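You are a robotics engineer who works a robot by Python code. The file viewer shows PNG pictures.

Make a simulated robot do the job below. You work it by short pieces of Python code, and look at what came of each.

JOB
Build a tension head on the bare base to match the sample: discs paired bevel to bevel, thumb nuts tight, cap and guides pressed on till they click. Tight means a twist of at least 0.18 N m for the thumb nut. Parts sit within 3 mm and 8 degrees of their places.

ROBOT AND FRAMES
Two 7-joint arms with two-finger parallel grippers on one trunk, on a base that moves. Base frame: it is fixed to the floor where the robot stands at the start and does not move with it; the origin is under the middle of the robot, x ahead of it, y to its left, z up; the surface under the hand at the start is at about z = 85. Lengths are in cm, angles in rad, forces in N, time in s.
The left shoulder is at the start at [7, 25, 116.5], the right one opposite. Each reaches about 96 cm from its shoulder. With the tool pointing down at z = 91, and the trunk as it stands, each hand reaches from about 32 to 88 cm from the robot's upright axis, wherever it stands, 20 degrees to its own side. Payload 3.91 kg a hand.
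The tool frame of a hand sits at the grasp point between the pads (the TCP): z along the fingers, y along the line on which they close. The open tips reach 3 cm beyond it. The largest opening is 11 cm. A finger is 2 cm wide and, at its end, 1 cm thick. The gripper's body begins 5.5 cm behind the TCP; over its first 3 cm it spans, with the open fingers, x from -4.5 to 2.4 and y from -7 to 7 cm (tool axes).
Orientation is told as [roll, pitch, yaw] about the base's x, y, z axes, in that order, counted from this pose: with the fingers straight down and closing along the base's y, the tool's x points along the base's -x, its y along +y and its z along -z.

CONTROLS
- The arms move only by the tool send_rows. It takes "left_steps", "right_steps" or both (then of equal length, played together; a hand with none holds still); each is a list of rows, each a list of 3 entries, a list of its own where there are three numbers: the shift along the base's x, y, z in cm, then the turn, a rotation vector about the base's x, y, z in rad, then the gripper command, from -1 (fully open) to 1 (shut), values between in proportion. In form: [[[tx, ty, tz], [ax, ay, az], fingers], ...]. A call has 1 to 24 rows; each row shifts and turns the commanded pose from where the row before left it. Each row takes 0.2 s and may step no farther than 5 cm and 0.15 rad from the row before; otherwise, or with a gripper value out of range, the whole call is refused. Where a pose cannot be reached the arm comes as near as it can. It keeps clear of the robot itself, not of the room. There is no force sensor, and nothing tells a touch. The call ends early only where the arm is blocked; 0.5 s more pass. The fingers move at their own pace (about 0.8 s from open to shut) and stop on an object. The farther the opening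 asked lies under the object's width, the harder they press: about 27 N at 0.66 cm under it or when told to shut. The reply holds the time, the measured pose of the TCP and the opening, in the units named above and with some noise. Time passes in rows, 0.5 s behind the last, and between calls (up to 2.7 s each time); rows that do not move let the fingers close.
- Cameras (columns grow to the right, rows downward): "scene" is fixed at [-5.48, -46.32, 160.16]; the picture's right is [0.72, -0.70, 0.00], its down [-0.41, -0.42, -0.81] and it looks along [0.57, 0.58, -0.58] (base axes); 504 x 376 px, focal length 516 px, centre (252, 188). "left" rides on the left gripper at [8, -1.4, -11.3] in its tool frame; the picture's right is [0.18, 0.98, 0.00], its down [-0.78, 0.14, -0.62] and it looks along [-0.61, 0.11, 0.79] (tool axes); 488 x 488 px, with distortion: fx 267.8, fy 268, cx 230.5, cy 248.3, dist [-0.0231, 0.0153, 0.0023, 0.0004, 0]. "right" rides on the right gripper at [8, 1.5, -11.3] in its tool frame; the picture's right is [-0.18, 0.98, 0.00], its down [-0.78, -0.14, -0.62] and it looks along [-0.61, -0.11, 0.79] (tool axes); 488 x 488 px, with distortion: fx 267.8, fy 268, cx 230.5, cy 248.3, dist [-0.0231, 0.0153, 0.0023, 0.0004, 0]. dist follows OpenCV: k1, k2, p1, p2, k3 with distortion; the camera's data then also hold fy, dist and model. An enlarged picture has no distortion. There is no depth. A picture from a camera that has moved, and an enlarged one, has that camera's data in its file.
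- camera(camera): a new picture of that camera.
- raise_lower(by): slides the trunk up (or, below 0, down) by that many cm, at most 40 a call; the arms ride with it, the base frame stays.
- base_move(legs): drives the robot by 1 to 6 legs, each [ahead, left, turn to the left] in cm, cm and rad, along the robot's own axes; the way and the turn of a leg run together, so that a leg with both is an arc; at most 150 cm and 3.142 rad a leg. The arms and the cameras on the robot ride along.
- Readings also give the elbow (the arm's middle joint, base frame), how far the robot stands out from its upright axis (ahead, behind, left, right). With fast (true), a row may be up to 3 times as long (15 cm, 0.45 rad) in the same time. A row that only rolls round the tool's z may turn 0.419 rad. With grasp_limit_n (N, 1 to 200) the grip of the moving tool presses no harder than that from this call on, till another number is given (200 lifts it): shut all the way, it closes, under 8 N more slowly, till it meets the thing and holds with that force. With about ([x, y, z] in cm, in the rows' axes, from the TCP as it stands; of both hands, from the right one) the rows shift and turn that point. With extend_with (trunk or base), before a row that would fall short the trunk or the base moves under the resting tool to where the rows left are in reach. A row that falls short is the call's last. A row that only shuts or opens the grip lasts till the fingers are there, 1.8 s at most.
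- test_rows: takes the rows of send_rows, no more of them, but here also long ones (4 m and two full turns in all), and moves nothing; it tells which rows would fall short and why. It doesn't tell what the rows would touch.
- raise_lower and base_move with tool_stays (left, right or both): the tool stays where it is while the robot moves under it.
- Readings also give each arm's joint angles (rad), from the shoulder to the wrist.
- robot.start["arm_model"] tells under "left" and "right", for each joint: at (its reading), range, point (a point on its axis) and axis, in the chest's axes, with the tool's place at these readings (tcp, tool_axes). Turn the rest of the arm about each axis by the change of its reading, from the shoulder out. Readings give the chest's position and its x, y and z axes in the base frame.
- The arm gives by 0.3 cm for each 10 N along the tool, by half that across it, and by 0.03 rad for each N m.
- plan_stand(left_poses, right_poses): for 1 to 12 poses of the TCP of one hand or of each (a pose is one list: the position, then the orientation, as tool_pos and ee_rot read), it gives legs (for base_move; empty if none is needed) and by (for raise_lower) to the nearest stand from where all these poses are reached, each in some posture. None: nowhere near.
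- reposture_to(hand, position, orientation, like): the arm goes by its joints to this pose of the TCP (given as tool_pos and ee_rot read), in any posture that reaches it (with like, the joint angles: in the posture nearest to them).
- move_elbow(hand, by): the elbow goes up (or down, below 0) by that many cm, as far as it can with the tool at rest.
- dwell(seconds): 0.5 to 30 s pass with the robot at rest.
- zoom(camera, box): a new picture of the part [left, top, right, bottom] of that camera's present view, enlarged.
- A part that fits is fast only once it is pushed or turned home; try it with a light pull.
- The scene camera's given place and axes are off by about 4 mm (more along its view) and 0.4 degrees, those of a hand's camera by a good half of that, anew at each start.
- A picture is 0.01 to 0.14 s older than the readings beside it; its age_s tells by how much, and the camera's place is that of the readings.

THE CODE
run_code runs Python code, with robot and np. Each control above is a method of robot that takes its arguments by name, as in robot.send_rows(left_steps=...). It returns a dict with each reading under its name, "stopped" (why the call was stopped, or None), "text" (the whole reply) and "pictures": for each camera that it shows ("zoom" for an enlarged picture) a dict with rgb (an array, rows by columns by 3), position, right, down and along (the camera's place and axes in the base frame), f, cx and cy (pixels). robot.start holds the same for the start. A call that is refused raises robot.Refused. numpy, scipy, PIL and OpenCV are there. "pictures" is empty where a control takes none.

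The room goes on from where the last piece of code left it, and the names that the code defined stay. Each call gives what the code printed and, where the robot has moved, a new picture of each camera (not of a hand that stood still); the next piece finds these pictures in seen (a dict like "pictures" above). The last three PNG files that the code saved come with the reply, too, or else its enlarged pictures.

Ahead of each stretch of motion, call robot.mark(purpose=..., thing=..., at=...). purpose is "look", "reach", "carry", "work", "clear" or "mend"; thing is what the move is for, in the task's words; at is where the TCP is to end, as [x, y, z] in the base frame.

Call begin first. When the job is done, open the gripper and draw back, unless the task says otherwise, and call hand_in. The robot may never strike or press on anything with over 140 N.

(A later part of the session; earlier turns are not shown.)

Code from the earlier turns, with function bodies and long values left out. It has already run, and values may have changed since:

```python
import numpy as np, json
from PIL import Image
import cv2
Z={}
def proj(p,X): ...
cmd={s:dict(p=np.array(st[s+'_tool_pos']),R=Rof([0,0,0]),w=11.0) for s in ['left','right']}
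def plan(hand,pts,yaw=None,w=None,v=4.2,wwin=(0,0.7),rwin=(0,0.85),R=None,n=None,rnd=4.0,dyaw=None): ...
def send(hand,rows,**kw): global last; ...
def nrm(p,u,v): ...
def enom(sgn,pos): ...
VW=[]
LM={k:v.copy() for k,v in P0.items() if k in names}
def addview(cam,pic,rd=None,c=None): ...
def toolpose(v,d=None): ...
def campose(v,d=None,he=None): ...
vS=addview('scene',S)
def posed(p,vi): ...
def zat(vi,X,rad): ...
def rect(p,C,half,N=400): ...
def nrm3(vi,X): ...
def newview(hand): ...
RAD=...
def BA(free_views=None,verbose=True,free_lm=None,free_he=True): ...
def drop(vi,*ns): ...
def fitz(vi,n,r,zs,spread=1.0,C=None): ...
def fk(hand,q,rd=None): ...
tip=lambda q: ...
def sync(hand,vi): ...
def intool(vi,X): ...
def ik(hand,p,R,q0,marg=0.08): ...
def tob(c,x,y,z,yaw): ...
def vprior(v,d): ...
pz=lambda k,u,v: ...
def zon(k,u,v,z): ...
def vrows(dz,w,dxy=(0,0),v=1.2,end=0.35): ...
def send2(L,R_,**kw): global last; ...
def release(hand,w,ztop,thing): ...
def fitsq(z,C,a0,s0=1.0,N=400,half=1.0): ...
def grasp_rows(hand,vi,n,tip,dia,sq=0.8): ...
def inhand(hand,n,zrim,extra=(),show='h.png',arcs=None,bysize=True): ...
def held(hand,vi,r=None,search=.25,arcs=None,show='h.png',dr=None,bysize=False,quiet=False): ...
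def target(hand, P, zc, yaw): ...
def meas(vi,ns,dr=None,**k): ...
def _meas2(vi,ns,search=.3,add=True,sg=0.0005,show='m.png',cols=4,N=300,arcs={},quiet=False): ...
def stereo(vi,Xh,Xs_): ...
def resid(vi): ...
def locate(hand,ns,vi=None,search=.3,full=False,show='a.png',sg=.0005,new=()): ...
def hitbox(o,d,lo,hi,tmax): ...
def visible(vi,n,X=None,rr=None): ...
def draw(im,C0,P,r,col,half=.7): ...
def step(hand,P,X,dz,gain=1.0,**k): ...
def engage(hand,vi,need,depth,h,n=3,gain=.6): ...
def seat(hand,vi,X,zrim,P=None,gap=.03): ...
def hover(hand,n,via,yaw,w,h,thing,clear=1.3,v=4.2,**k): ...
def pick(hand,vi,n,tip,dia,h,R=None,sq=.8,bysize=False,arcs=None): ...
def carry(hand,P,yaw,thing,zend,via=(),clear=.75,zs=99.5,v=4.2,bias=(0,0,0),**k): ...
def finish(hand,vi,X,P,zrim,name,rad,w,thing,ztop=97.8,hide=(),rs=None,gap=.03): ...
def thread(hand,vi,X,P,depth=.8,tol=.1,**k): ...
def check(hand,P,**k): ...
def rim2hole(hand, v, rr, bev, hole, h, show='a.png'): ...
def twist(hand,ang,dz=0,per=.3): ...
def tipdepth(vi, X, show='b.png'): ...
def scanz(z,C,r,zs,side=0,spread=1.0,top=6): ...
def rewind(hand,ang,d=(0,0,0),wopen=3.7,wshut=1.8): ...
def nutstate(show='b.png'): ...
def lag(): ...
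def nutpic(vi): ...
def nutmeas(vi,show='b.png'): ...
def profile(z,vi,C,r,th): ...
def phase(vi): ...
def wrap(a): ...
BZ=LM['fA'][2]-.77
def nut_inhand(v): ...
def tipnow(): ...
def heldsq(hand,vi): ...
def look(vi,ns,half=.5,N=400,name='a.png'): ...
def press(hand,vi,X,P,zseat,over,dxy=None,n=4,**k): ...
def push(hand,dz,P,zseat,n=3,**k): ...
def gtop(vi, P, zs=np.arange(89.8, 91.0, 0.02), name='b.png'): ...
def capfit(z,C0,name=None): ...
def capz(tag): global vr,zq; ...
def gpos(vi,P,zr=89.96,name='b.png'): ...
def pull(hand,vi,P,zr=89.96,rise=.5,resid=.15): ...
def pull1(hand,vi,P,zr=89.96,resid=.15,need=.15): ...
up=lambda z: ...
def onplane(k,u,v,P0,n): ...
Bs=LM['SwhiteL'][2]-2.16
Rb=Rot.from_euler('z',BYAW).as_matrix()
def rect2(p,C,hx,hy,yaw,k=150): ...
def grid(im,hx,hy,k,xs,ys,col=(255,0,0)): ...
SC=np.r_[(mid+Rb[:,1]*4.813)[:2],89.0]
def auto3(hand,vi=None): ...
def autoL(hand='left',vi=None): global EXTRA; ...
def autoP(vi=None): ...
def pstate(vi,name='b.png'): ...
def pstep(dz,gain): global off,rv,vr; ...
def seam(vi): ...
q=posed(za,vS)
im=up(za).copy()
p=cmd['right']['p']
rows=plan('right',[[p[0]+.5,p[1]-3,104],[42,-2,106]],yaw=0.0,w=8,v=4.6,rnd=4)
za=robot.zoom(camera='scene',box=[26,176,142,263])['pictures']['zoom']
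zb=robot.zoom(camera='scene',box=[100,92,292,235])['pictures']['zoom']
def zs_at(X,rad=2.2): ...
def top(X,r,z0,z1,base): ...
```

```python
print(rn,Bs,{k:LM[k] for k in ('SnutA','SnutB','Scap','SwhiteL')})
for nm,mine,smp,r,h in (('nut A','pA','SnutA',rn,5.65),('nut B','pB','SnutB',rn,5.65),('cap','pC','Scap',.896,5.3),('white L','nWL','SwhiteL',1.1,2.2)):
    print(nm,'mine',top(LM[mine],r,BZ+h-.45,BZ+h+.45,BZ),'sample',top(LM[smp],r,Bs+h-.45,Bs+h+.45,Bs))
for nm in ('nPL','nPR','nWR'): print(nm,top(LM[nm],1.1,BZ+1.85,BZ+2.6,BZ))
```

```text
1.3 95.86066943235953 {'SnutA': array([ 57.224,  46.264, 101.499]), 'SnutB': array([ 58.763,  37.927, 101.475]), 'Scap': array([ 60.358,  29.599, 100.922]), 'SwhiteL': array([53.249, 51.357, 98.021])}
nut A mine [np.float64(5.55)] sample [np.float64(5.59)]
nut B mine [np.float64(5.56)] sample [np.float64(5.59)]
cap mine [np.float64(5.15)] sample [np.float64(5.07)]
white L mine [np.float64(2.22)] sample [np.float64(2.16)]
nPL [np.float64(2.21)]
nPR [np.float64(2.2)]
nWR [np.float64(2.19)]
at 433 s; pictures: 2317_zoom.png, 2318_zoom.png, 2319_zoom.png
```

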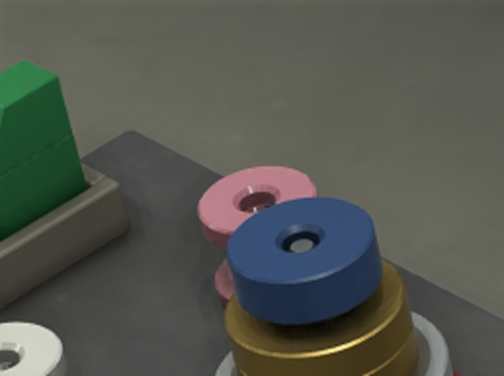

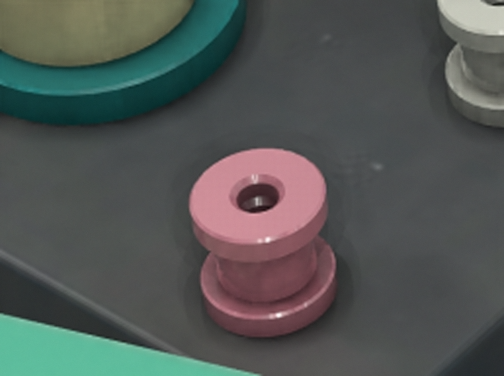

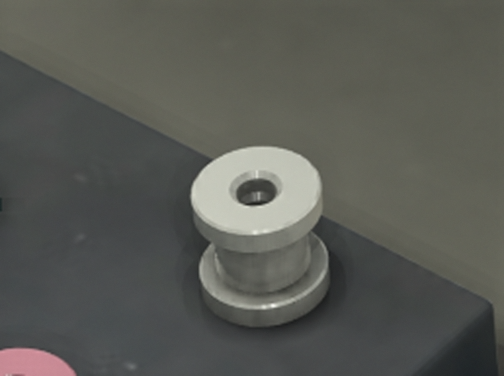

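Request:
hand_in()

```text
Handed in.
```

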